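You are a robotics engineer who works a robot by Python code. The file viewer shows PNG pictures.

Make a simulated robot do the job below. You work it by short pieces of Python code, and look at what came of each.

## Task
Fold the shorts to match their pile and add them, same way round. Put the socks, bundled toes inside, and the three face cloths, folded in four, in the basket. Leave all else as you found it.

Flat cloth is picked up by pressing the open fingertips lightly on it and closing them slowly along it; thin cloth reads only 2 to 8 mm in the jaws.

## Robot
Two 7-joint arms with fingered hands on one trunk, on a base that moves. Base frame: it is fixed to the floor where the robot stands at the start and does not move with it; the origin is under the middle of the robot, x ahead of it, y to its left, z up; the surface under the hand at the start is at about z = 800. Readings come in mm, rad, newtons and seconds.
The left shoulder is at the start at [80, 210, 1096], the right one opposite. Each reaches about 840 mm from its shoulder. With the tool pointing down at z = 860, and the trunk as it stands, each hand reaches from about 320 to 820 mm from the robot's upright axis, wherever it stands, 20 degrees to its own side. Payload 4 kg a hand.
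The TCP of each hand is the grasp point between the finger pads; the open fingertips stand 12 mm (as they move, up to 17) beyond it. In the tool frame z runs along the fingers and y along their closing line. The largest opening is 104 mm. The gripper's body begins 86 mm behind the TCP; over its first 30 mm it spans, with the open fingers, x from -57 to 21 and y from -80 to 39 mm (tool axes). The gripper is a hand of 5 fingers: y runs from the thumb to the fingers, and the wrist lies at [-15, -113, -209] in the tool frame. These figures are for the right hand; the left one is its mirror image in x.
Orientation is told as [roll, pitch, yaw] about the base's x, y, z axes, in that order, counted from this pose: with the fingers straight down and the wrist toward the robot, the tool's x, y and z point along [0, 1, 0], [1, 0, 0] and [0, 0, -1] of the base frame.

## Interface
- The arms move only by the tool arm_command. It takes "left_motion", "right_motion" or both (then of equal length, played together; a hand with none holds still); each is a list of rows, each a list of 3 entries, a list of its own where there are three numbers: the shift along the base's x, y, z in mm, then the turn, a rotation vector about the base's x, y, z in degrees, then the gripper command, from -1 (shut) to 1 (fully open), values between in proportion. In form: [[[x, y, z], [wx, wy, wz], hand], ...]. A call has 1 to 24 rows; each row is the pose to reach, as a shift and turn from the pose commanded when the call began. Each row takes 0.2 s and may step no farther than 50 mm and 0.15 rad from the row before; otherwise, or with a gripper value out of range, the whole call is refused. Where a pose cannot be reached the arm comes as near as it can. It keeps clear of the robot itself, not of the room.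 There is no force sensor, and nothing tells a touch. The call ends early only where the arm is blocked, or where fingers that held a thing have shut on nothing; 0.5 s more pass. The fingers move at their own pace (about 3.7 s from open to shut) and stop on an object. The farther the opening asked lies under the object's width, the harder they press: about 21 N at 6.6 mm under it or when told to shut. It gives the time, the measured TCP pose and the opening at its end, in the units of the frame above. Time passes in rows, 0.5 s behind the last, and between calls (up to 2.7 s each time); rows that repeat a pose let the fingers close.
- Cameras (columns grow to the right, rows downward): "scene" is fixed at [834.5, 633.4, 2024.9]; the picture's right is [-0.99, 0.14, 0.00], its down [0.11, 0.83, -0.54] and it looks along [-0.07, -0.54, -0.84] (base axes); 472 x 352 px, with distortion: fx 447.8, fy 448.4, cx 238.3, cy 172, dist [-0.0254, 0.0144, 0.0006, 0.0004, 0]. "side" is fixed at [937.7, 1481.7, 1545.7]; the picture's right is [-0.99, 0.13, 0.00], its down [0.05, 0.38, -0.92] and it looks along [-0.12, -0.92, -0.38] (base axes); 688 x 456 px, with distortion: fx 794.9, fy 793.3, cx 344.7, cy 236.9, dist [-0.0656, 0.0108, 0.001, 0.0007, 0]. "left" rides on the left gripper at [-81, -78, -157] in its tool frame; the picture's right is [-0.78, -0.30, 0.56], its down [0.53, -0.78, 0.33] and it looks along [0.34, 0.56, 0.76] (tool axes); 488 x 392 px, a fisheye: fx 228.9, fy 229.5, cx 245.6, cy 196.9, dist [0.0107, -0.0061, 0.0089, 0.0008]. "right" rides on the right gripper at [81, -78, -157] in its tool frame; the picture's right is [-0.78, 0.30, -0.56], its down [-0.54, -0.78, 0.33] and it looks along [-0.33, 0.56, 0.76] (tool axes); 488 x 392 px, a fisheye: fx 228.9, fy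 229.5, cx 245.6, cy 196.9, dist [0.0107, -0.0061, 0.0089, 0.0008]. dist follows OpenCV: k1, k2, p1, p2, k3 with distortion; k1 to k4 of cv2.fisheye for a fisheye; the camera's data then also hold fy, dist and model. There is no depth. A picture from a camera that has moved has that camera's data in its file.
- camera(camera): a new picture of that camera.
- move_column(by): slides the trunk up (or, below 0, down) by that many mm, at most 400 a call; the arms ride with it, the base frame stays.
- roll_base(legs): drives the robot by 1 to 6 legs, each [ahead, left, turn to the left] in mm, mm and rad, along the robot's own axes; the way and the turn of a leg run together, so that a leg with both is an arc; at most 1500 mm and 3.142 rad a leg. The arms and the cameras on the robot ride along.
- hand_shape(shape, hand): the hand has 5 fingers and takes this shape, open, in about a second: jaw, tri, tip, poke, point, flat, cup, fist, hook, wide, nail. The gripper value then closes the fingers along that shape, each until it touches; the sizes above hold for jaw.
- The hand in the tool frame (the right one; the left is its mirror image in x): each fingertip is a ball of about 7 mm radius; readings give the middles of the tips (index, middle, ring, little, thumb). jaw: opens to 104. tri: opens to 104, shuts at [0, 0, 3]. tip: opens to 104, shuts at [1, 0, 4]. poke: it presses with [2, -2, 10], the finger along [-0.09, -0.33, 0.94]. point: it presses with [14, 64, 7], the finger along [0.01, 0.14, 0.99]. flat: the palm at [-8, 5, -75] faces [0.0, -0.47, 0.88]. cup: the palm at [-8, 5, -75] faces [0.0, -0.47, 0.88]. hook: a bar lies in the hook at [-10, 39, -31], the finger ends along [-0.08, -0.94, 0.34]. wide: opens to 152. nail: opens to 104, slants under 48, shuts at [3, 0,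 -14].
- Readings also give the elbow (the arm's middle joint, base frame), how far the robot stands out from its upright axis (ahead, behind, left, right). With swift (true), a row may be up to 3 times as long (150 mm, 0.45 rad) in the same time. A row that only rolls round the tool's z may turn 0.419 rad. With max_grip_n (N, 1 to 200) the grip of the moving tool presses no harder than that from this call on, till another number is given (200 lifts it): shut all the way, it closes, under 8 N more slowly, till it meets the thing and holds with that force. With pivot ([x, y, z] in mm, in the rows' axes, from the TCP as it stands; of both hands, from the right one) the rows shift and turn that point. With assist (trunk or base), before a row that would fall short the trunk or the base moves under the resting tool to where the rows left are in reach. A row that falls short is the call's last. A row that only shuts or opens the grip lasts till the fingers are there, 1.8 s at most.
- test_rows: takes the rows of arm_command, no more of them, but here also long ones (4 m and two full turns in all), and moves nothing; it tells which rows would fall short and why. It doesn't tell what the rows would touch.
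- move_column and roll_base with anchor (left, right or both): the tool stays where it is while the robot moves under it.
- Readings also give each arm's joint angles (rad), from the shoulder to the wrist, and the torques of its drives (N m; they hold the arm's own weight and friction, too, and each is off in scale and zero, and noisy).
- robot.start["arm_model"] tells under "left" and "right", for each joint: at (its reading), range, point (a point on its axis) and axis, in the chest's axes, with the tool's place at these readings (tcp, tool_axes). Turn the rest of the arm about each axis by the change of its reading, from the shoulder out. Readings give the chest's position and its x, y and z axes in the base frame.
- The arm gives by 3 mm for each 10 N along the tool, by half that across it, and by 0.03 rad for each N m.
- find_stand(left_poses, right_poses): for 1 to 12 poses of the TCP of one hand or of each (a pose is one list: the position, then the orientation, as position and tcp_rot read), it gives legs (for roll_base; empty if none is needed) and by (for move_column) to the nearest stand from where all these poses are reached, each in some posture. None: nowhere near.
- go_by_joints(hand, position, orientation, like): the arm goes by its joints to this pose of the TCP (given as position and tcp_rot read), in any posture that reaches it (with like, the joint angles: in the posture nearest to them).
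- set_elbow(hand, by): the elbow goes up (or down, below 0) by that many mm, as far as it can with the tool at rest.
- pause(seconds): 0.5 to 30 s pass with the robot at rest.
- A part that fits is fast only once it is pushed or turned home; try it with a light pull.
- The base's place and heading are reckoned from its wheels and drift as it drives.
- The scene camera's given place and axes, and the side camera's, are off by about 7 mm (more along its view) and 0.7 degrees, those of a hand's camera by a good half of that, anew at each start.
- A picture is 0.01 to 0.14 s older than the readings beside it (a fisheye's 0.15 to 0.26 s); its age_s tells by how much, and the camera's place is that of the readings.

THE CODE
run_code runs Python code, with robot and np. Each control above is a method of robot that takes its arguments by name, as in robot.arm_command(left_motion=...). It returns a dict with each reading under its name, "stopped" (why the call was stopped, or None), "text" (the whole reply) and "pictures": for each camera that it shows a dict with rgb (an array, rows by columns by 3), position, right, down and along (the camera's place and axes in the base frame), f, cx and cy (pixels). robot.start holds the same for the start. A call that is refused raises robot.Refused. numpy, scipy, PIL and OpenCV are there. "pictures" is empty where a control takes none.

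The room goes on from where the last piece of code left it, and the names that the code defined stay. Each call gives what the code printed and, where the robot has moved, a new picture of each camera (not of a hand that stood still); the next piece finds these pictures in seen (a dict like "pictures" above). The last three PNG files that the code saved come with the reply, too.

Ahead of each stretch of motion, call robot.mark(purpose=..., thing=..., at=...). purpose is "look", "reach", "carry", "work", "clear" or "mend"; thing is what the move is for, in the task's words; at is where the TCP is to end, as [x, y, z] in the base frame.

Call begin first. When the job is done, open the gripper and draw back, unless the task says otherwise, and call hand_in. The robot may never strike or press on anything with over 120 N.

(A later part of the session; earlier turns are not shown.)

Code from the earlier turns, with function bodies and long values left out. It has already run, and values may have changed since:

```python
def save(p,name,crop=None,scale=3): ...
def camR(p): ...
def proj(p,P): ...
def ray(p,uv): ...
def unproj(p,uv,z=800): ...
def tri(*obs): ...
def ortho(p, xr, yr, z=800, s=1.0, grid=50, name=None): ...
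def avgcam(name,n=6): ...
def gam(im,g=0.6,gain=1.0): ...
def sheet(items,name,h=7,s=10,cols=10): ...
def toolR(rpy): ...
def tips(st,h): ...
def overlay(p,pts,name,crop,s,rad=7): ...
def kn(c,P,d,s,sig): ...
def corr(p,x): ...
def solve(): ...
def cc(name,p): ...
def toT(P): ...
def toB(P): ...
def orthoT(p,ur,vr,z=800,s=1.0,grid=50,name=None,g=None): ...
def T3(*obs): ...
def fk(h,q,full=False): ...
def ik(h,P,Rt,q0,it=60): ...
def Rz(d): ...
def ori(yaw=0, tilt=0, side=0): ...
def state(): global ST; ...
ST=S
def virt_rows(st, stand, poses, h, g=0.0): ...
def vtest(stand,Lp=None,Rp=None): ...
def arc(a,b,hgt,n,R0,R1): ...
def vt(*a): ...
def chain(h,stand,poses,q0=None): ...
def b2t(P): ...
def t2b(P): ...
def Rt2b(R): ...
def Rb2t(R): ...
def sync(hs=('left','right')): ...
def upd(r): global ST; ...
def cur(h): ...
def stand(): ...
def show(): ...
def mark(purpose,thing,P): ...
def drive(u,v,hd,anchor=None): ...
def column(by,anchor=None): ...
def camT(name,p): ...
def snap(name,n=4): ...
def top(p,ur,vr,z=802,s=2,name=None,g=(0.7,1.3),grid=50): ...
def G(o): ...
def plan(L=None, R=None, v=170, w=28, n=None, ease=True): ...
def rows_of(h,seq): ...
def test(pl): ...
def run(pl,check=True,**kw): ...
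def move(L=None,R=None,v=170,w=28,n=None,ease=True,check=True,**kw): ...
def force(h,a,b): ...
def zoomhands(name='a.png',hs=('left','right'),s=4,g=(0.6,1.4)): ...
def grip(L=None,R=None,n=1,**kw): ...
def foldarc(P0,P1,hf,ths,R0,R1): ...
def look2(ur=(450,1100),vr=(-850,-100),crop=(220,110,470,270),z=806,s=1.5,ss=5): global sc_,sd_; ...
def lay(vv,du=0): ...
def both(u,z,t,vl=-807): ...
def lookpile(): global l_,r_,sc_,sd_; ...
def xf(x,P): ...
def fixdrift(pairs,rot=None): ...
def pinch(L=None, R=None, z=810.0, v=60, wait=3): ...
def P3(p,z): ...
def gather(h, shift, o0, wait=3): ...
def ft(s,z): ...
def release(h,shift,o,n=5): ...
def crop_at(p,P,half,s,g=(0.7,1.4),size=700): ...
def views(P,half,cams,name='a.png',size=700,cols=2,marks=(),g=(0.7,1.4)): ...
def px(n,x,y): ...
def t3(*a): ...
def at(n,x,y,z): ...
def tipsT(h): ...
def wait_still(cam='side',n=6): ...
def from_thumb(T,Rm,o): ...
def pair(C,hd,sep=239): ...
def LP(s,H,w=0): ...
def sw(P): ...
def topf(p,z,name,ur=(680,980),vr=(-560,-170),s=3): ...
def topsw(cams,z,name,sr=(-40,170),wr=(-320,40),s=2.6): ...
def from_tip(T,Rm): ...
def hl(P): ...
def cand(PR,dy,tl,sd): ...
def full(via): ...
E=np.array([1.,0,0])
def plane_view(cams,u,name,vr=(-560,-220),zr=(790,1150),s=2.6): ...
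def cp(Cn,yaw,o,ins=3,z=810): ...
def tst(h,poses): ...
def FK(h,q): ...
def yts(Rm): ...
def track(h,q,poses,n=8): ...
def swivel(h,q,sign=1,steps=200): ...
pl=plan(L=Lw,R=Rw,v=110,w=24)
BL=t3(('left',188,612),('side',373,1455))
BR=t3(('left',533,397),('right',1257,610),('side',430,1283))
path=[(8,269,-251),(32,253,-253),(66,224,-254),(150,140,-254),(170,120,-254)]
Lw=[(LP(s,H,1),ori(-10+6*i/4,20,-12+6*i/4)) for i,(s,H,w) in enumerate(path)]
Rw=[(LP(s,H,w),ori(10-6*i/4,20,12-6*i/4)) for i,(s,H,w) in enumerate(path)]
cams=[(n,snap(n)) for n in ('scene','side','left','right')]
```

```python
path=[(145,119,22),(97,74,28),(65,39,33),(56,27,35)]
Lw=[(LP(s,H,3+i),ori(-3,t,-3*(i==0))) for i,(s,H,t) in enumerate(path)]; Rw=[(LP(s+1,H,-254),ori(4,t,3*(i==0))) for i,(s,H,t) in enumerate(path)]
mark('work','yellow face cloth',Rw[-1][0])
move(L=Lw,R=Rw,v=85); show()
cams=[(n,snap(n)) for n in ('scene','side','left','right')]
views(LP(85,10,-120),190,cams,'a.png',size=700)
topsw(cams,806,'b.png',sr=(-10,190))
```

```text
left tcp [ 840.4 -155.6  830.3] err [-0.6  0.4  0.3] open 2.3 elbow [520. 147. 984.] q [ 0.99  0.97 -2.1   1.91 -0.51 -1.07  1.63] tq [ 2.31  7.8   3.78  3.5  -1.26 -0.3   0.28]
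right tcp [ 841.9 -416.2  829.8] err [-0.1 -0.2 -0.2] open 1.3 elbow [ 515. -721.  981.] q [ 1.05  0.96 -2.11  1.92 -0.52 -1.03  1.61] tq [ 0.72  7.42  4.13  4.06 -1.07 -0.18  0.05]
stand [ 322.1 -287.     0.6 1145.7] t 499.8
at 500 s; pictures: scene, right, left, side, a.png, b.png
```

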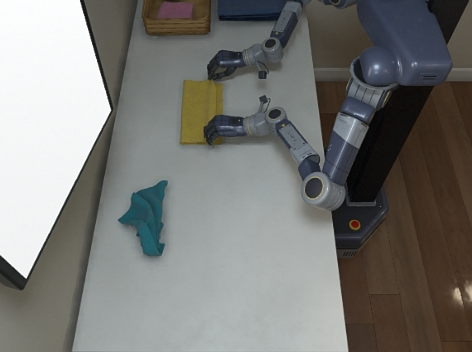

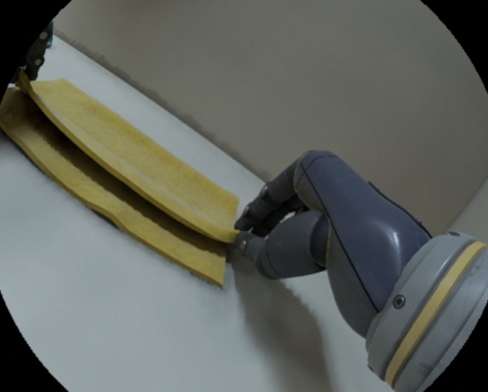

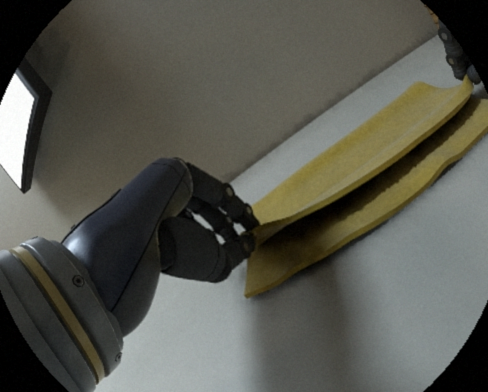

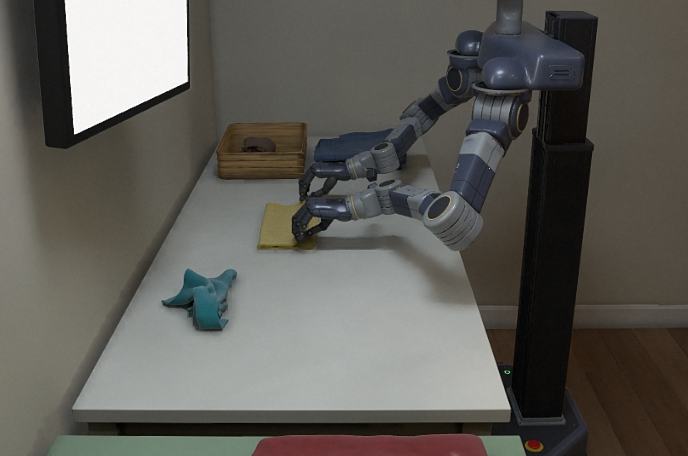

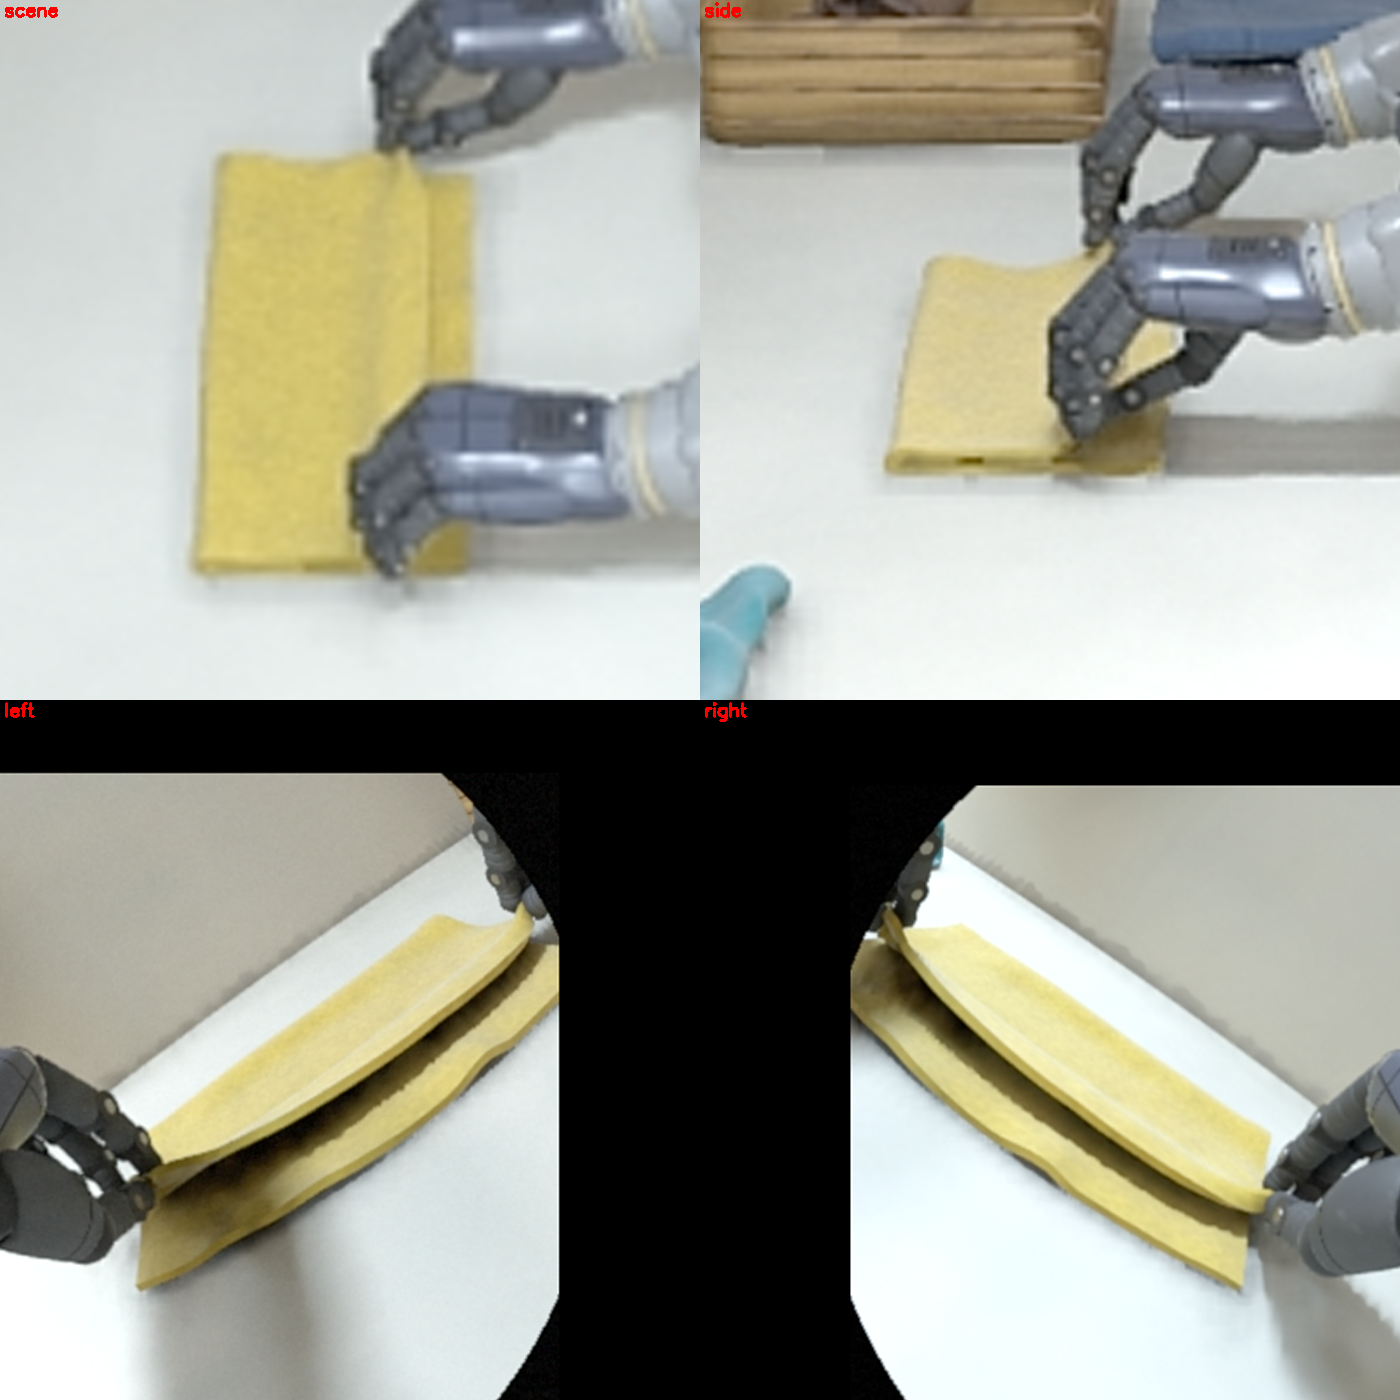

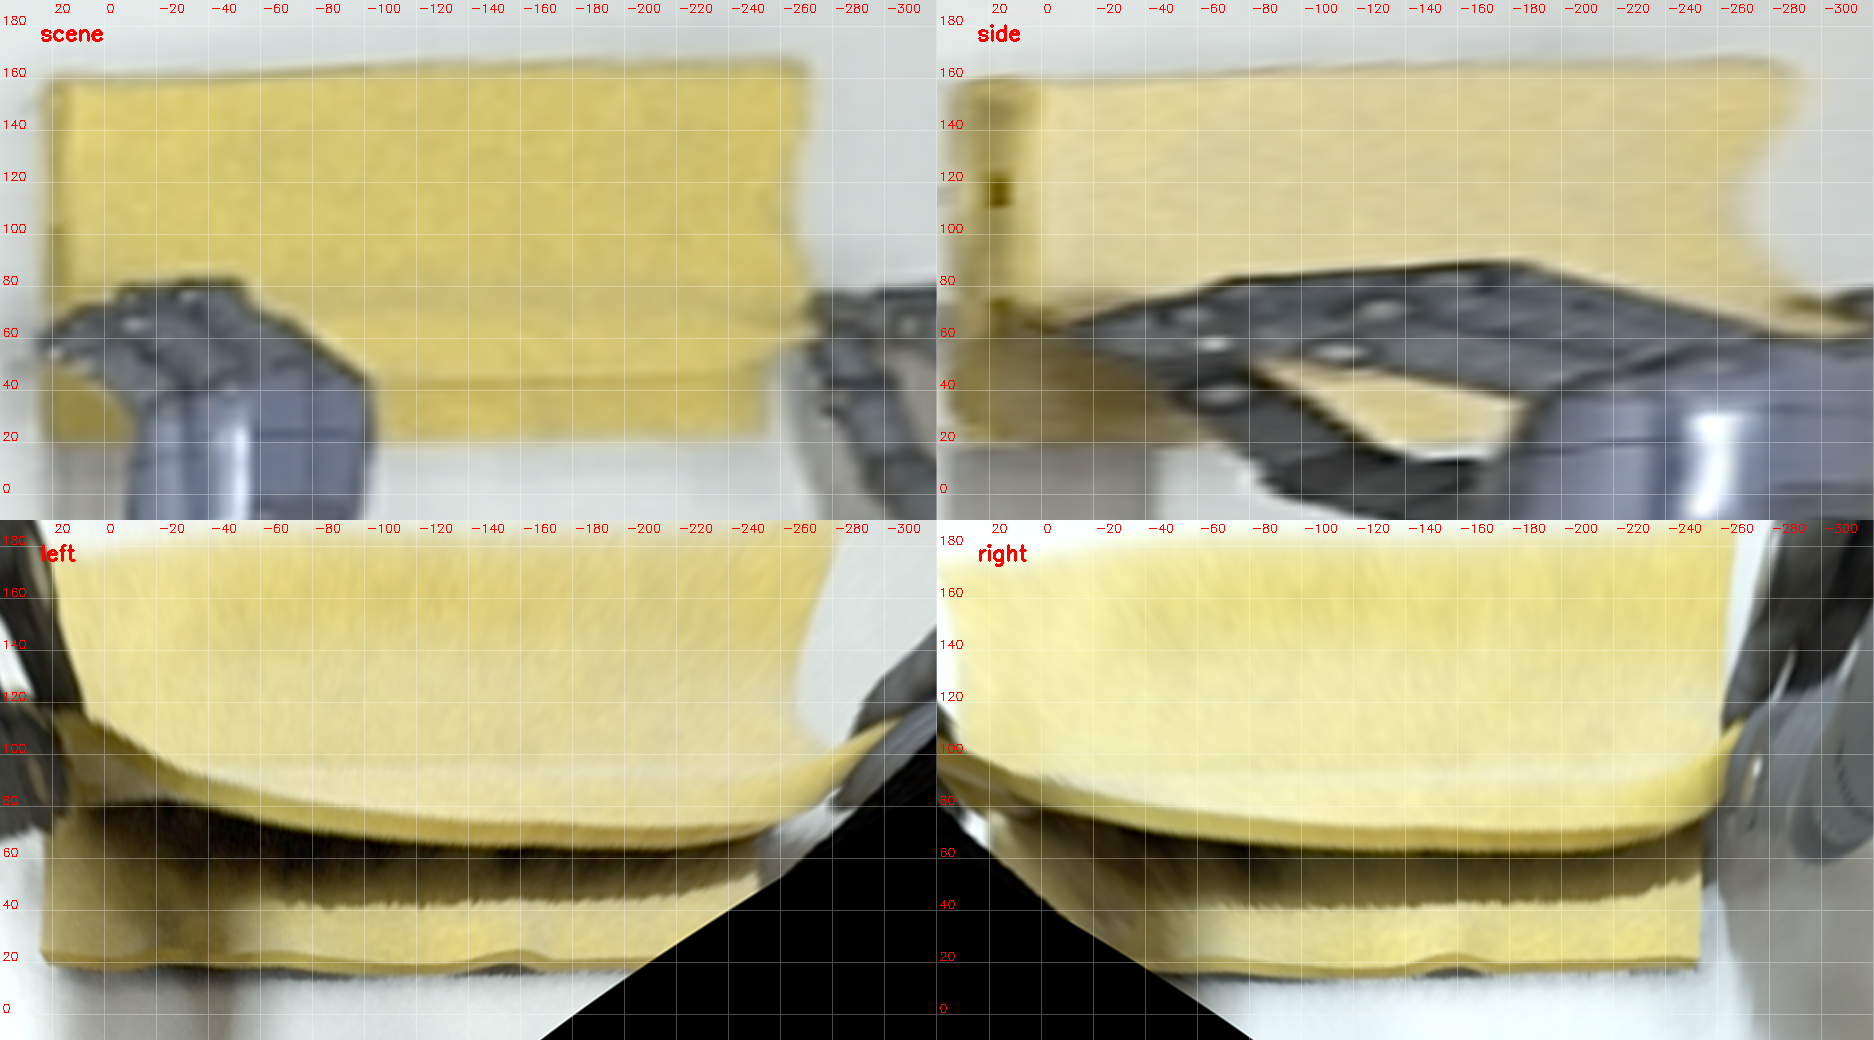

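```python
RL=ori(-3,35); RR=ori(4,35)
PL=LP(49,21,7); PR=LP(37,20,-251)
mark('work','yellow face cloth',PR)
move(L=[(LP(53,33,7),RL),(PL,RL)],R=[(LP(43,37,-252),RR),(PR,RR)],v=45); show()
cams=[(n,snap(n)) for n in ('scene','side','left','right')]
topsw(cams,806,'b.png',sr=(-10,190))
```

```text
left tcp [ 833.9 -154.4  824.2] err [-0.1  0.6  0.2] open 2.3 elbow [514. 147. 980.] q [ 1.02  0.95 -2.13  1.92 -0.54 -1.07  1.64] tq [ 1.73  7.31  3.81  3.55 -1.24 -0.28  0.29]
right tcp [ 821.8 -413.3  822.5] err [-0.2 -0.3 -0.5] open 1.3 elbow [ 504. -721.  974.] q [ 1.1   0.92 -2.18  1.96 -0.59 -1.06  1.63] tq [ 0.47  7.21  3.85  4.33 -0.95 -0.11  0.07]
stand [ 322.1 -287.     0.6 1145.7] t 501.1
at 501 s; pictures: scene, right, left, side, b.png
```

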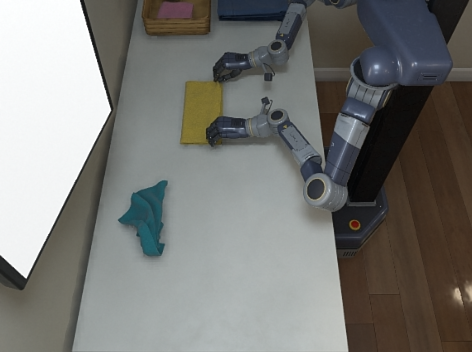

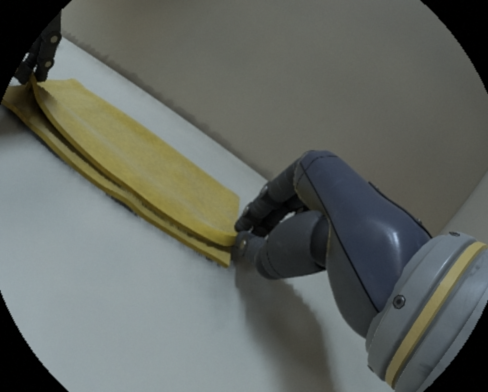

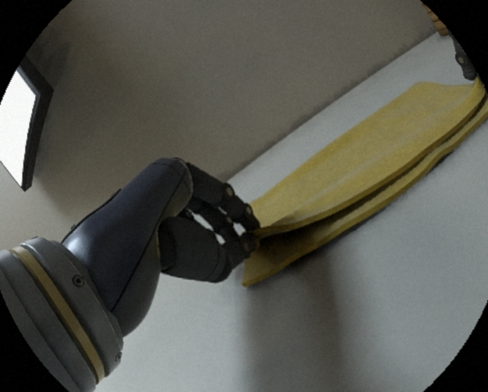

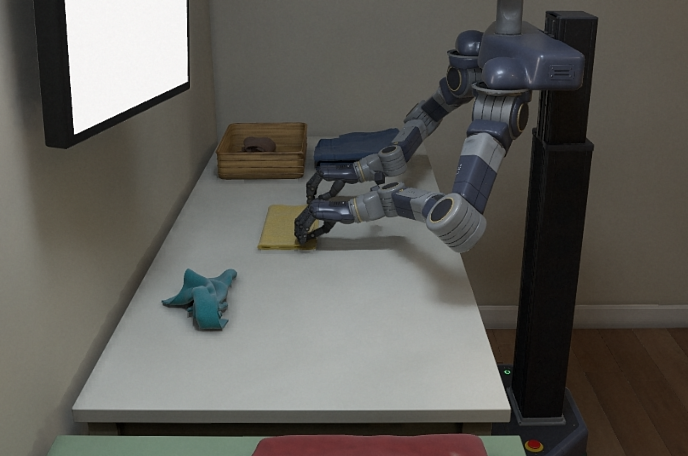

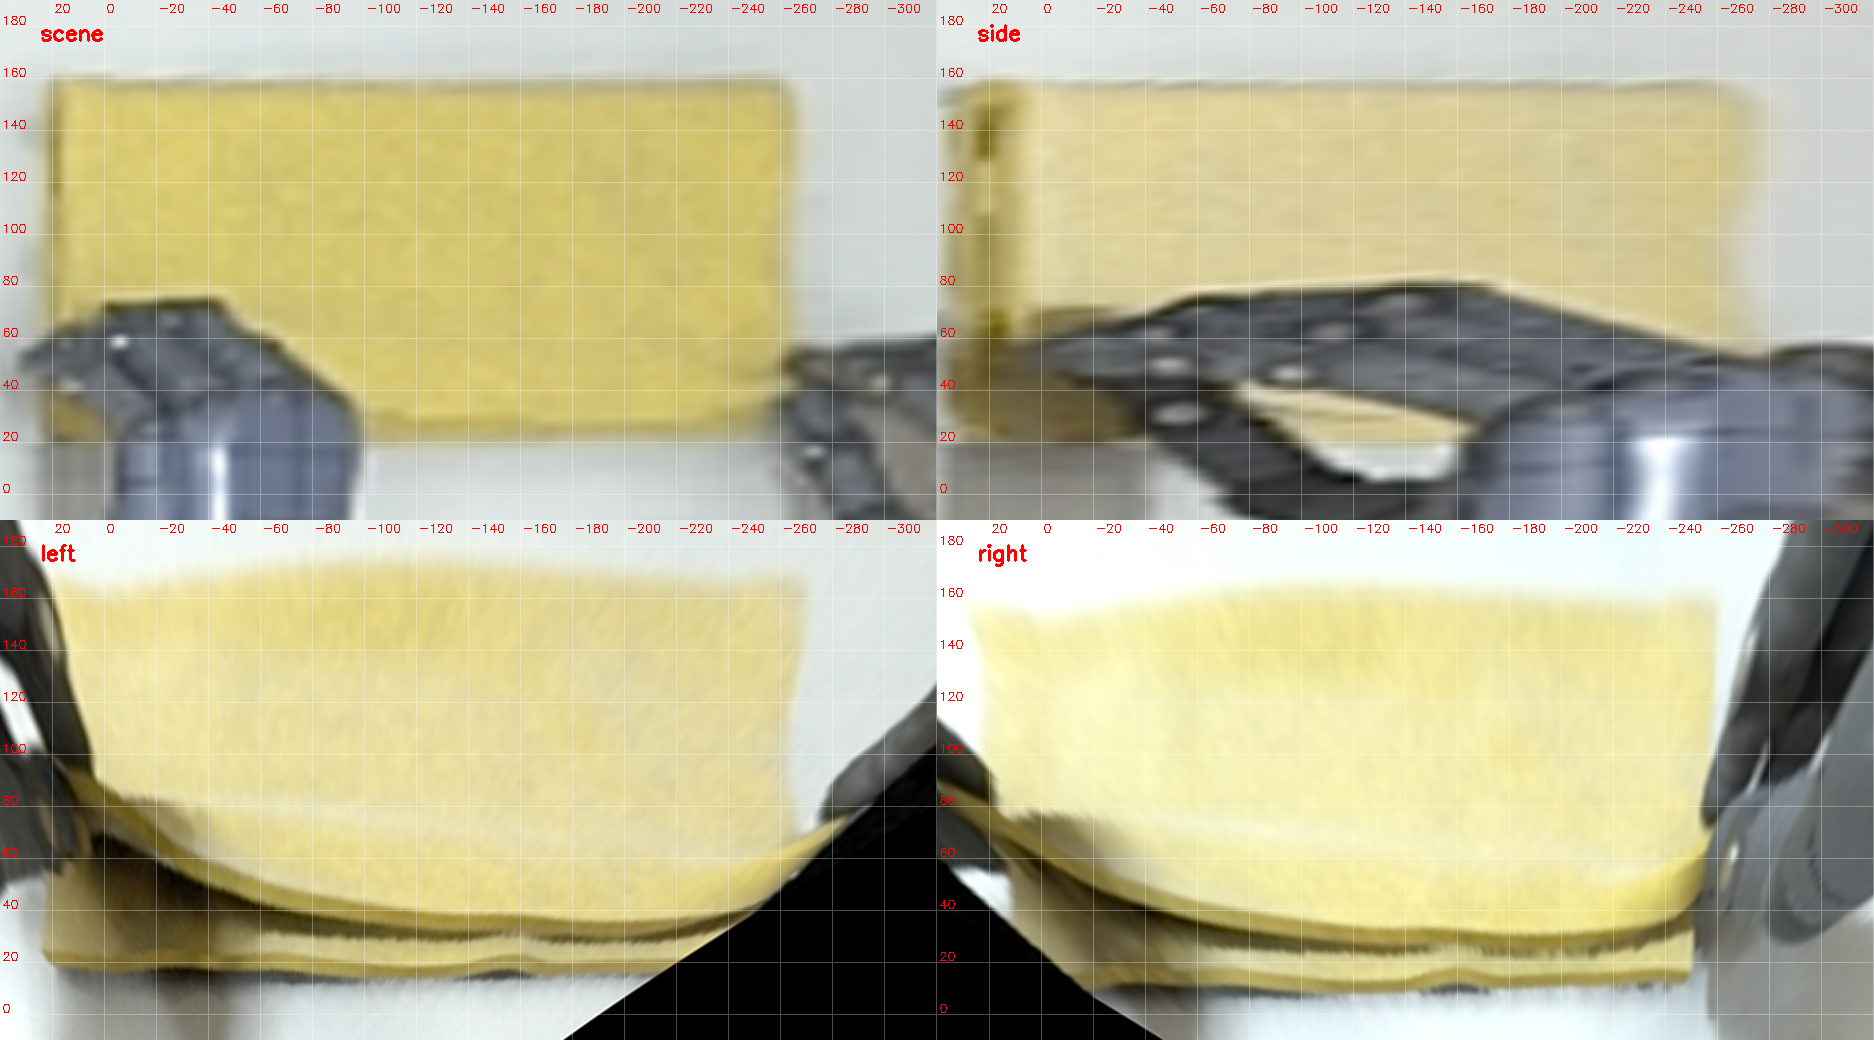

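```python
mark('clear','yellow face cloth',LP(-15,60,-250))
yl=RL[:,1]; yr=RR[:,1]
pl={'left':[(PL+yl*11*k,RL,G(22*k)) for k in (0.25,0.5,0.75,1,1)],'right':[(PR+yr*11*k,RR,G(22*k)) for k in (0.25,0.5,0.75,1,1)]}
for h,P,y,Rm,k in (('left',PL,yl,RL,1),('right',PR,yr,RR,0.75)):
    Q=P+y*11
    for ds,dz in ((-8,0),(-22,1),(-38,4),(-50,16),(-54,38)):
        pl[h].append((Q+E*ds*k+[0,0,dz],Rm,G(22)))
run(pl)
cams=[(n,snap(n)) for n in ('scene','side','left','right')]
views(LP(85,5,-115),190,cams,'a.png',size=700)
topsw(cams,806,'b.png',sr=(-20,190))
```

```text
at 503 s; pictures: scene, right, left, side, a.png, b.png
```

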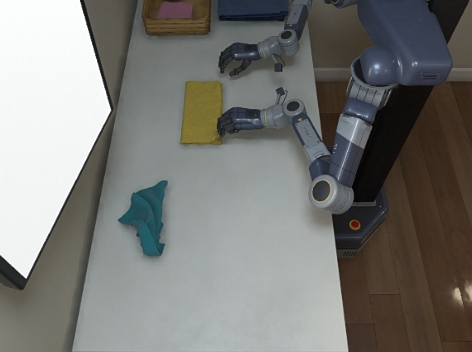

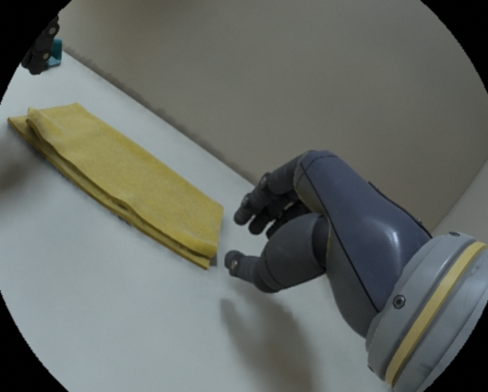

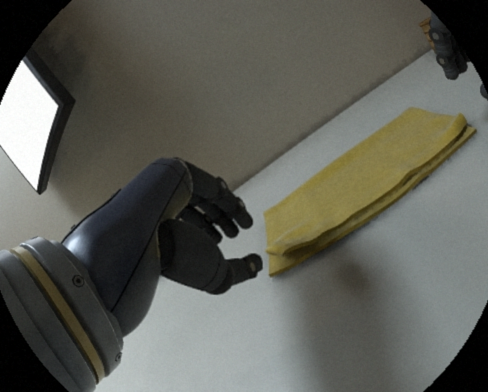

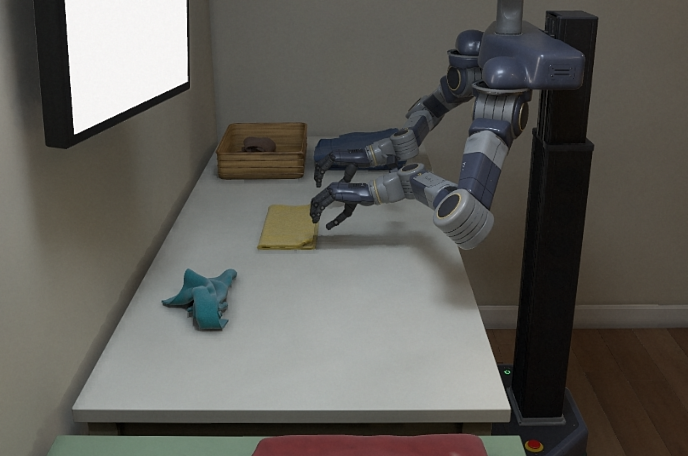

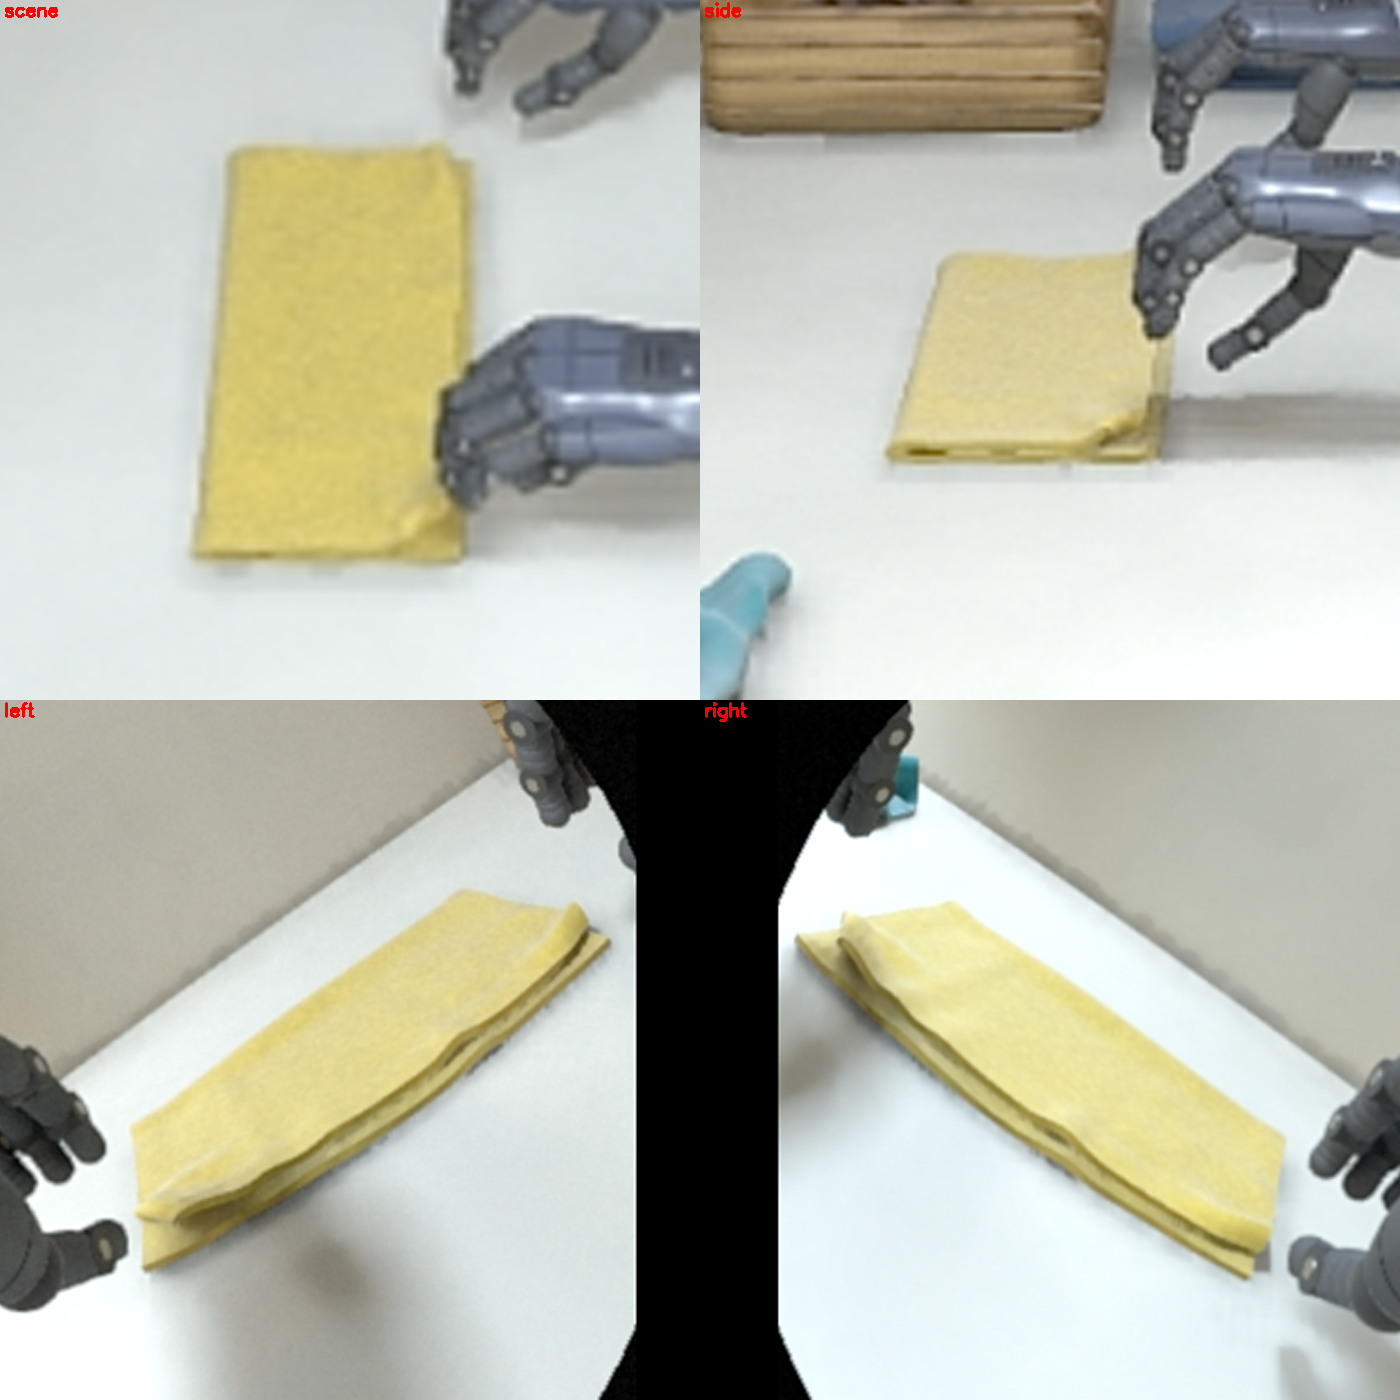

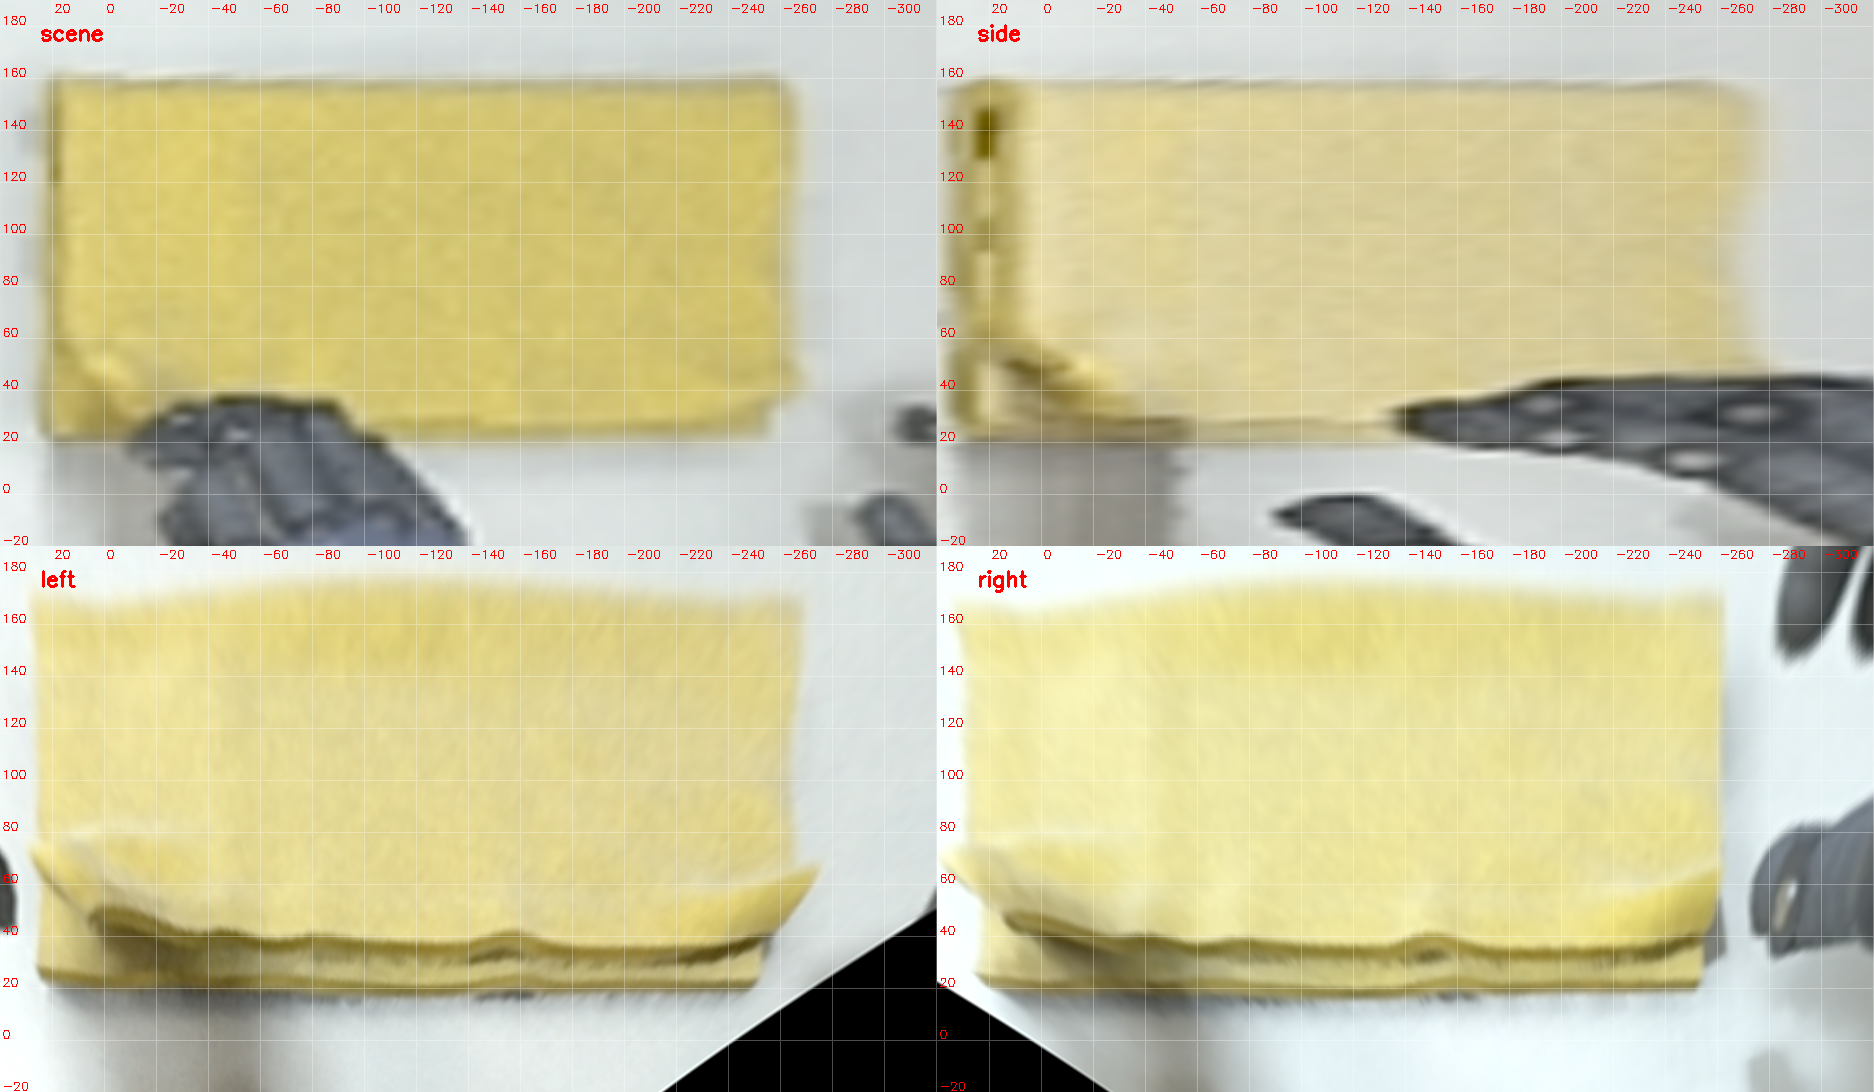

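```python
C=LP(84,0,-115.5); print(C)
Rg=ori(90,1.5)
pl=plan(L=[((830,10,915),ori(10,22),26),((905,175,900),ori(25,10),30)],R=[((825,-345,880),ori(48,17),52),((C[0],C[1],838),Rg,78)],v=170,w=36)
print(len(pl['left']),test(pl))
mark('reach','yellow face cloth',(C[0],C[1],815))
run(pl)
show()
print(np.array(tipsT('right')).round(1))
cams=[(n,snap(n)) for n in ('scene','side','left','right')]
views(LP(85,5,-115),190,[cams[0],cams[3]],'a.png',size=700)
views((1020,150,815),150,[cams[2],cams[1]],'b.png',size=900)
```

```text
[ 869.  -277.5  803. ]
14 every row is in reach
left tcp [904.9 175.2 899.8] err [-0.1  0.2 -0.2] open 28.1 elbow [ 482.  213. 1160.] q [ 1.22  1.6  -1.81  1.47  0.9  -0.77  1.06] tq [ 1.2  12.47  5.57 -0.24 -0.7   0.38  0.34]
right tcp [ 868.8 -277.3  837.3] err [-0.2  0.2 -0.7] open 79.2 elbow [ 671. -612. 1072.] q [ 0.35  1.32 -1.55  1.06  1.91 -1.04 -1.02] tq [ 0.57 13.37  4.55  1.77  0.72  0.63  0.15]
stand [ 322.1 -287.     0.6 1145.8] t 508.8
[[ 863.  -231.1  834.8]
 [ 879.7 -232.1  835. ]
 [ 896.8 -231.1  838.9]
 [ 912.3 -230.7  853.1]
 [ 870.2 -323.4  833.2]]
at 509 s; pictures: scene, right, left, side, a.png, b.png
```

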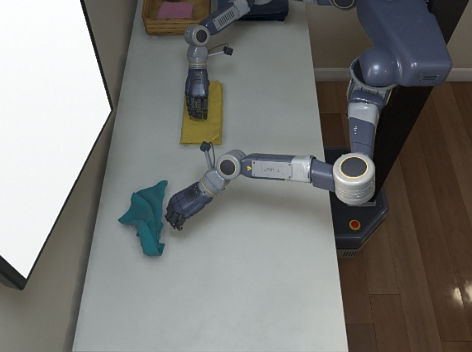

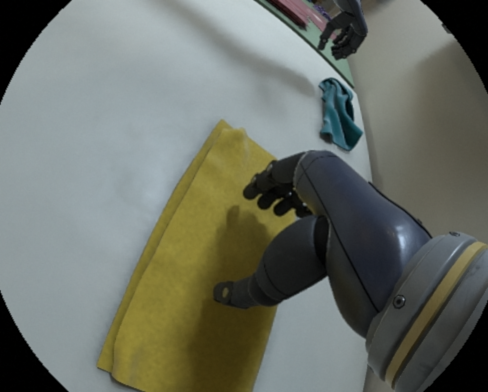

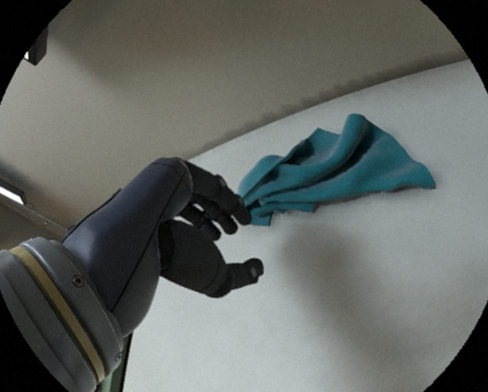

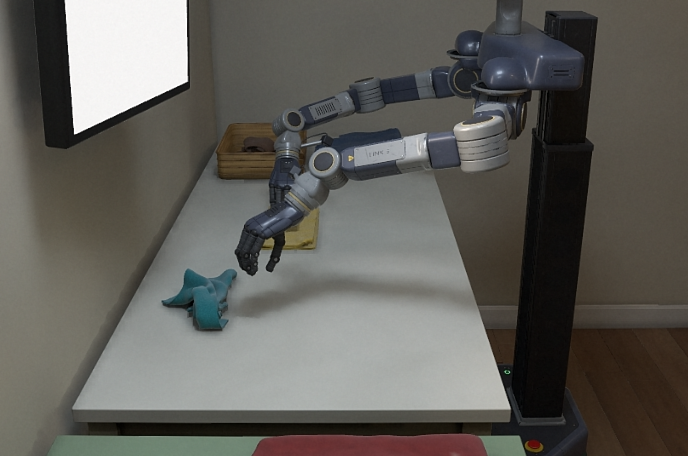

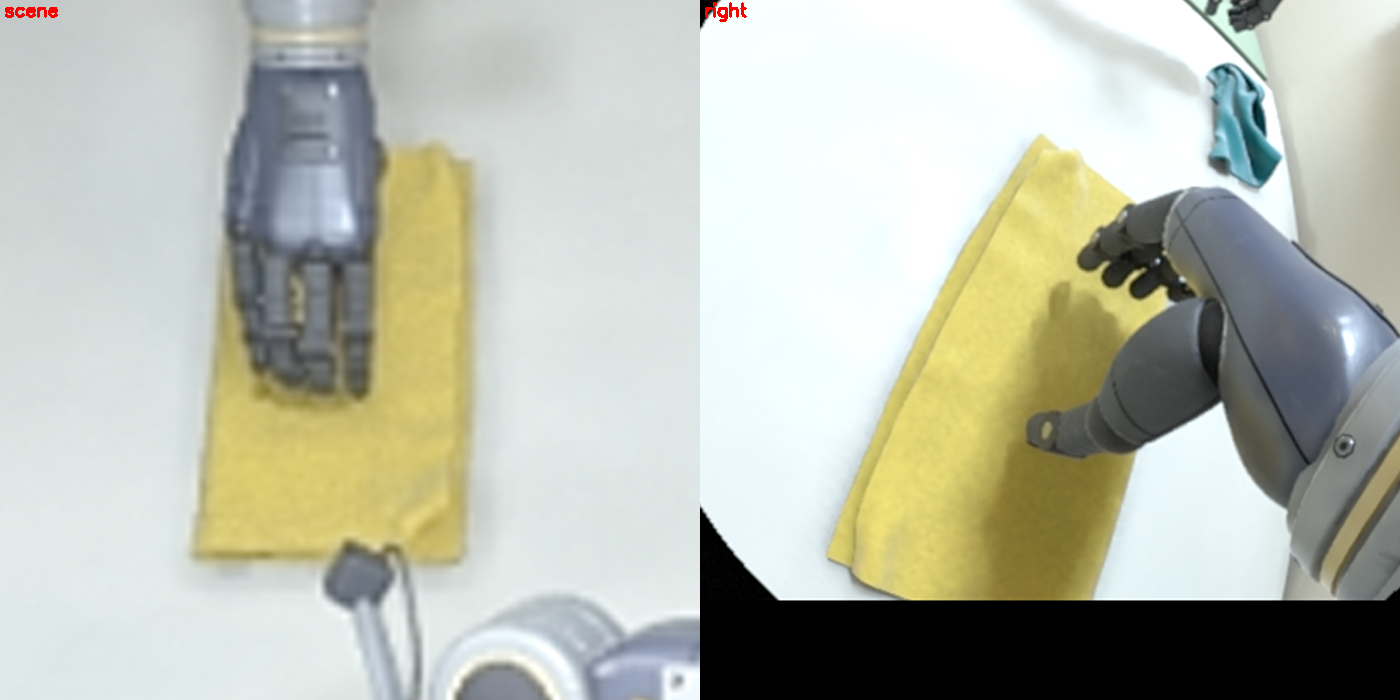

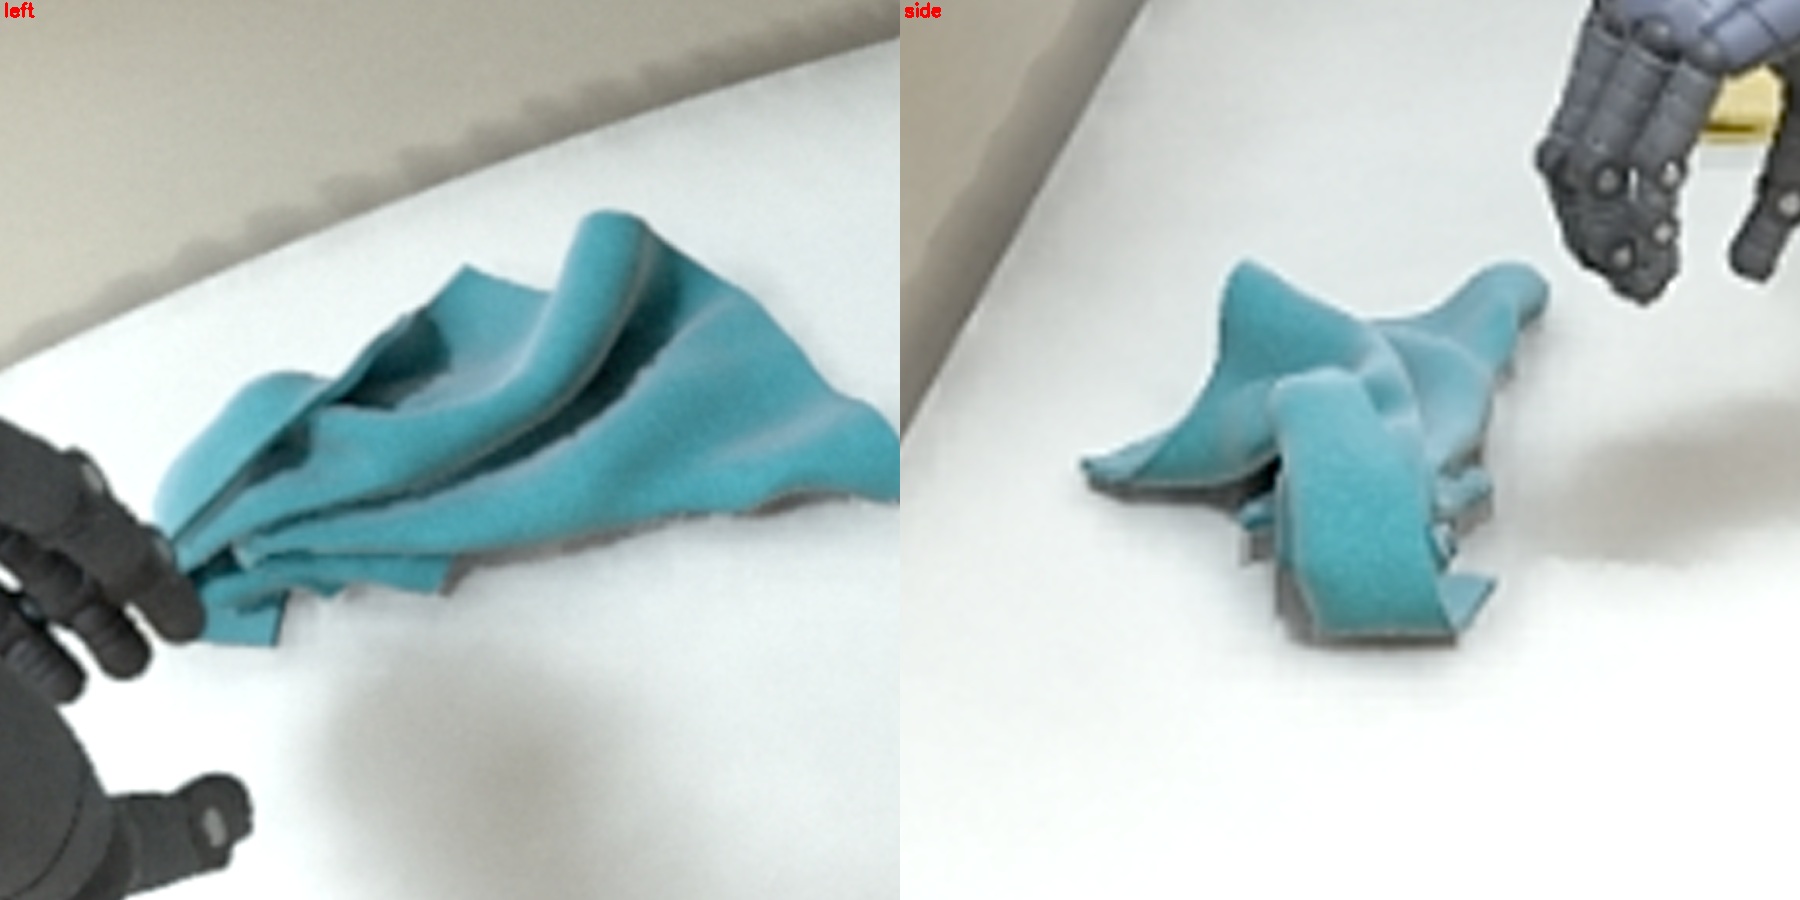

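```python
TC=dict(cams)
Rg=ori(90,0.8)
s0=dict(ST)
mark('reach','yellow face cloth',(C[0],C[1],814.5))
move(R=[((C[0],C[1],814.2),Rg,78)],v=50,n=3)
print(np.array(tipsT('right')).round(1)[:,2]-7, force('right',s0,ST).round(1))
mark('work','yellow face cloth',(C[0],C[1],880))
run({'right':gather('right',(0,0,0),78,wait=3)},check=False,max_grip_n=12)
print(np.array(tipsT('right')).round(1), force('right',s0,ST).round(1)); show()
cams=[(n,snap(n)) for n in ('scene','side','right')]
views((C[0],C[1],815),140,cams,'a.png',size=650,cols=3)
views((C[0]-50,C[1],820),45,[cams[2]],'b.png',size=700,cols=1)
```

```text
[806.2 806.6 810.5 824.8 805.5] [-1.6 -1.4  6.3]
[[ 863.  -258.6  812.7]
 [ 880.3 -258.2  813.8]
 [ 897.4 -262.2  815.6]
 [ 912.2 -260.2  829.5]
 [ 867.9 -287.   815.8]] [0.1 0.7 4.1]
left tcp [904.4 175.3 899.9] err [-0.6  0.3 -0.1] open 28.1 elbow [ 482.  213. 1160.] q [ 1.22  1.6  -1.81  1.47  0.9  -0.77  1.06] tq [ 1.46 12.72  5.3  -0.47 -0.66  0.39  0.25]
right tcp [ 869.2 -276.3  816.1] err [0.2 1.2 1.9] open 23.1 elbow [ 670. -606. 1061.] q [ 0.34  1.28 -1.56  1.03  1.89 -1.03 -1.05] tq [ 0.68 12.1   2.87  1.11  0.2   0.23  0.1 ]
stand [ 322.1 -287.     0.6 1145.8] t 515.0
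at 515 s; pictures: scene, right, side, a.png, b.png
```

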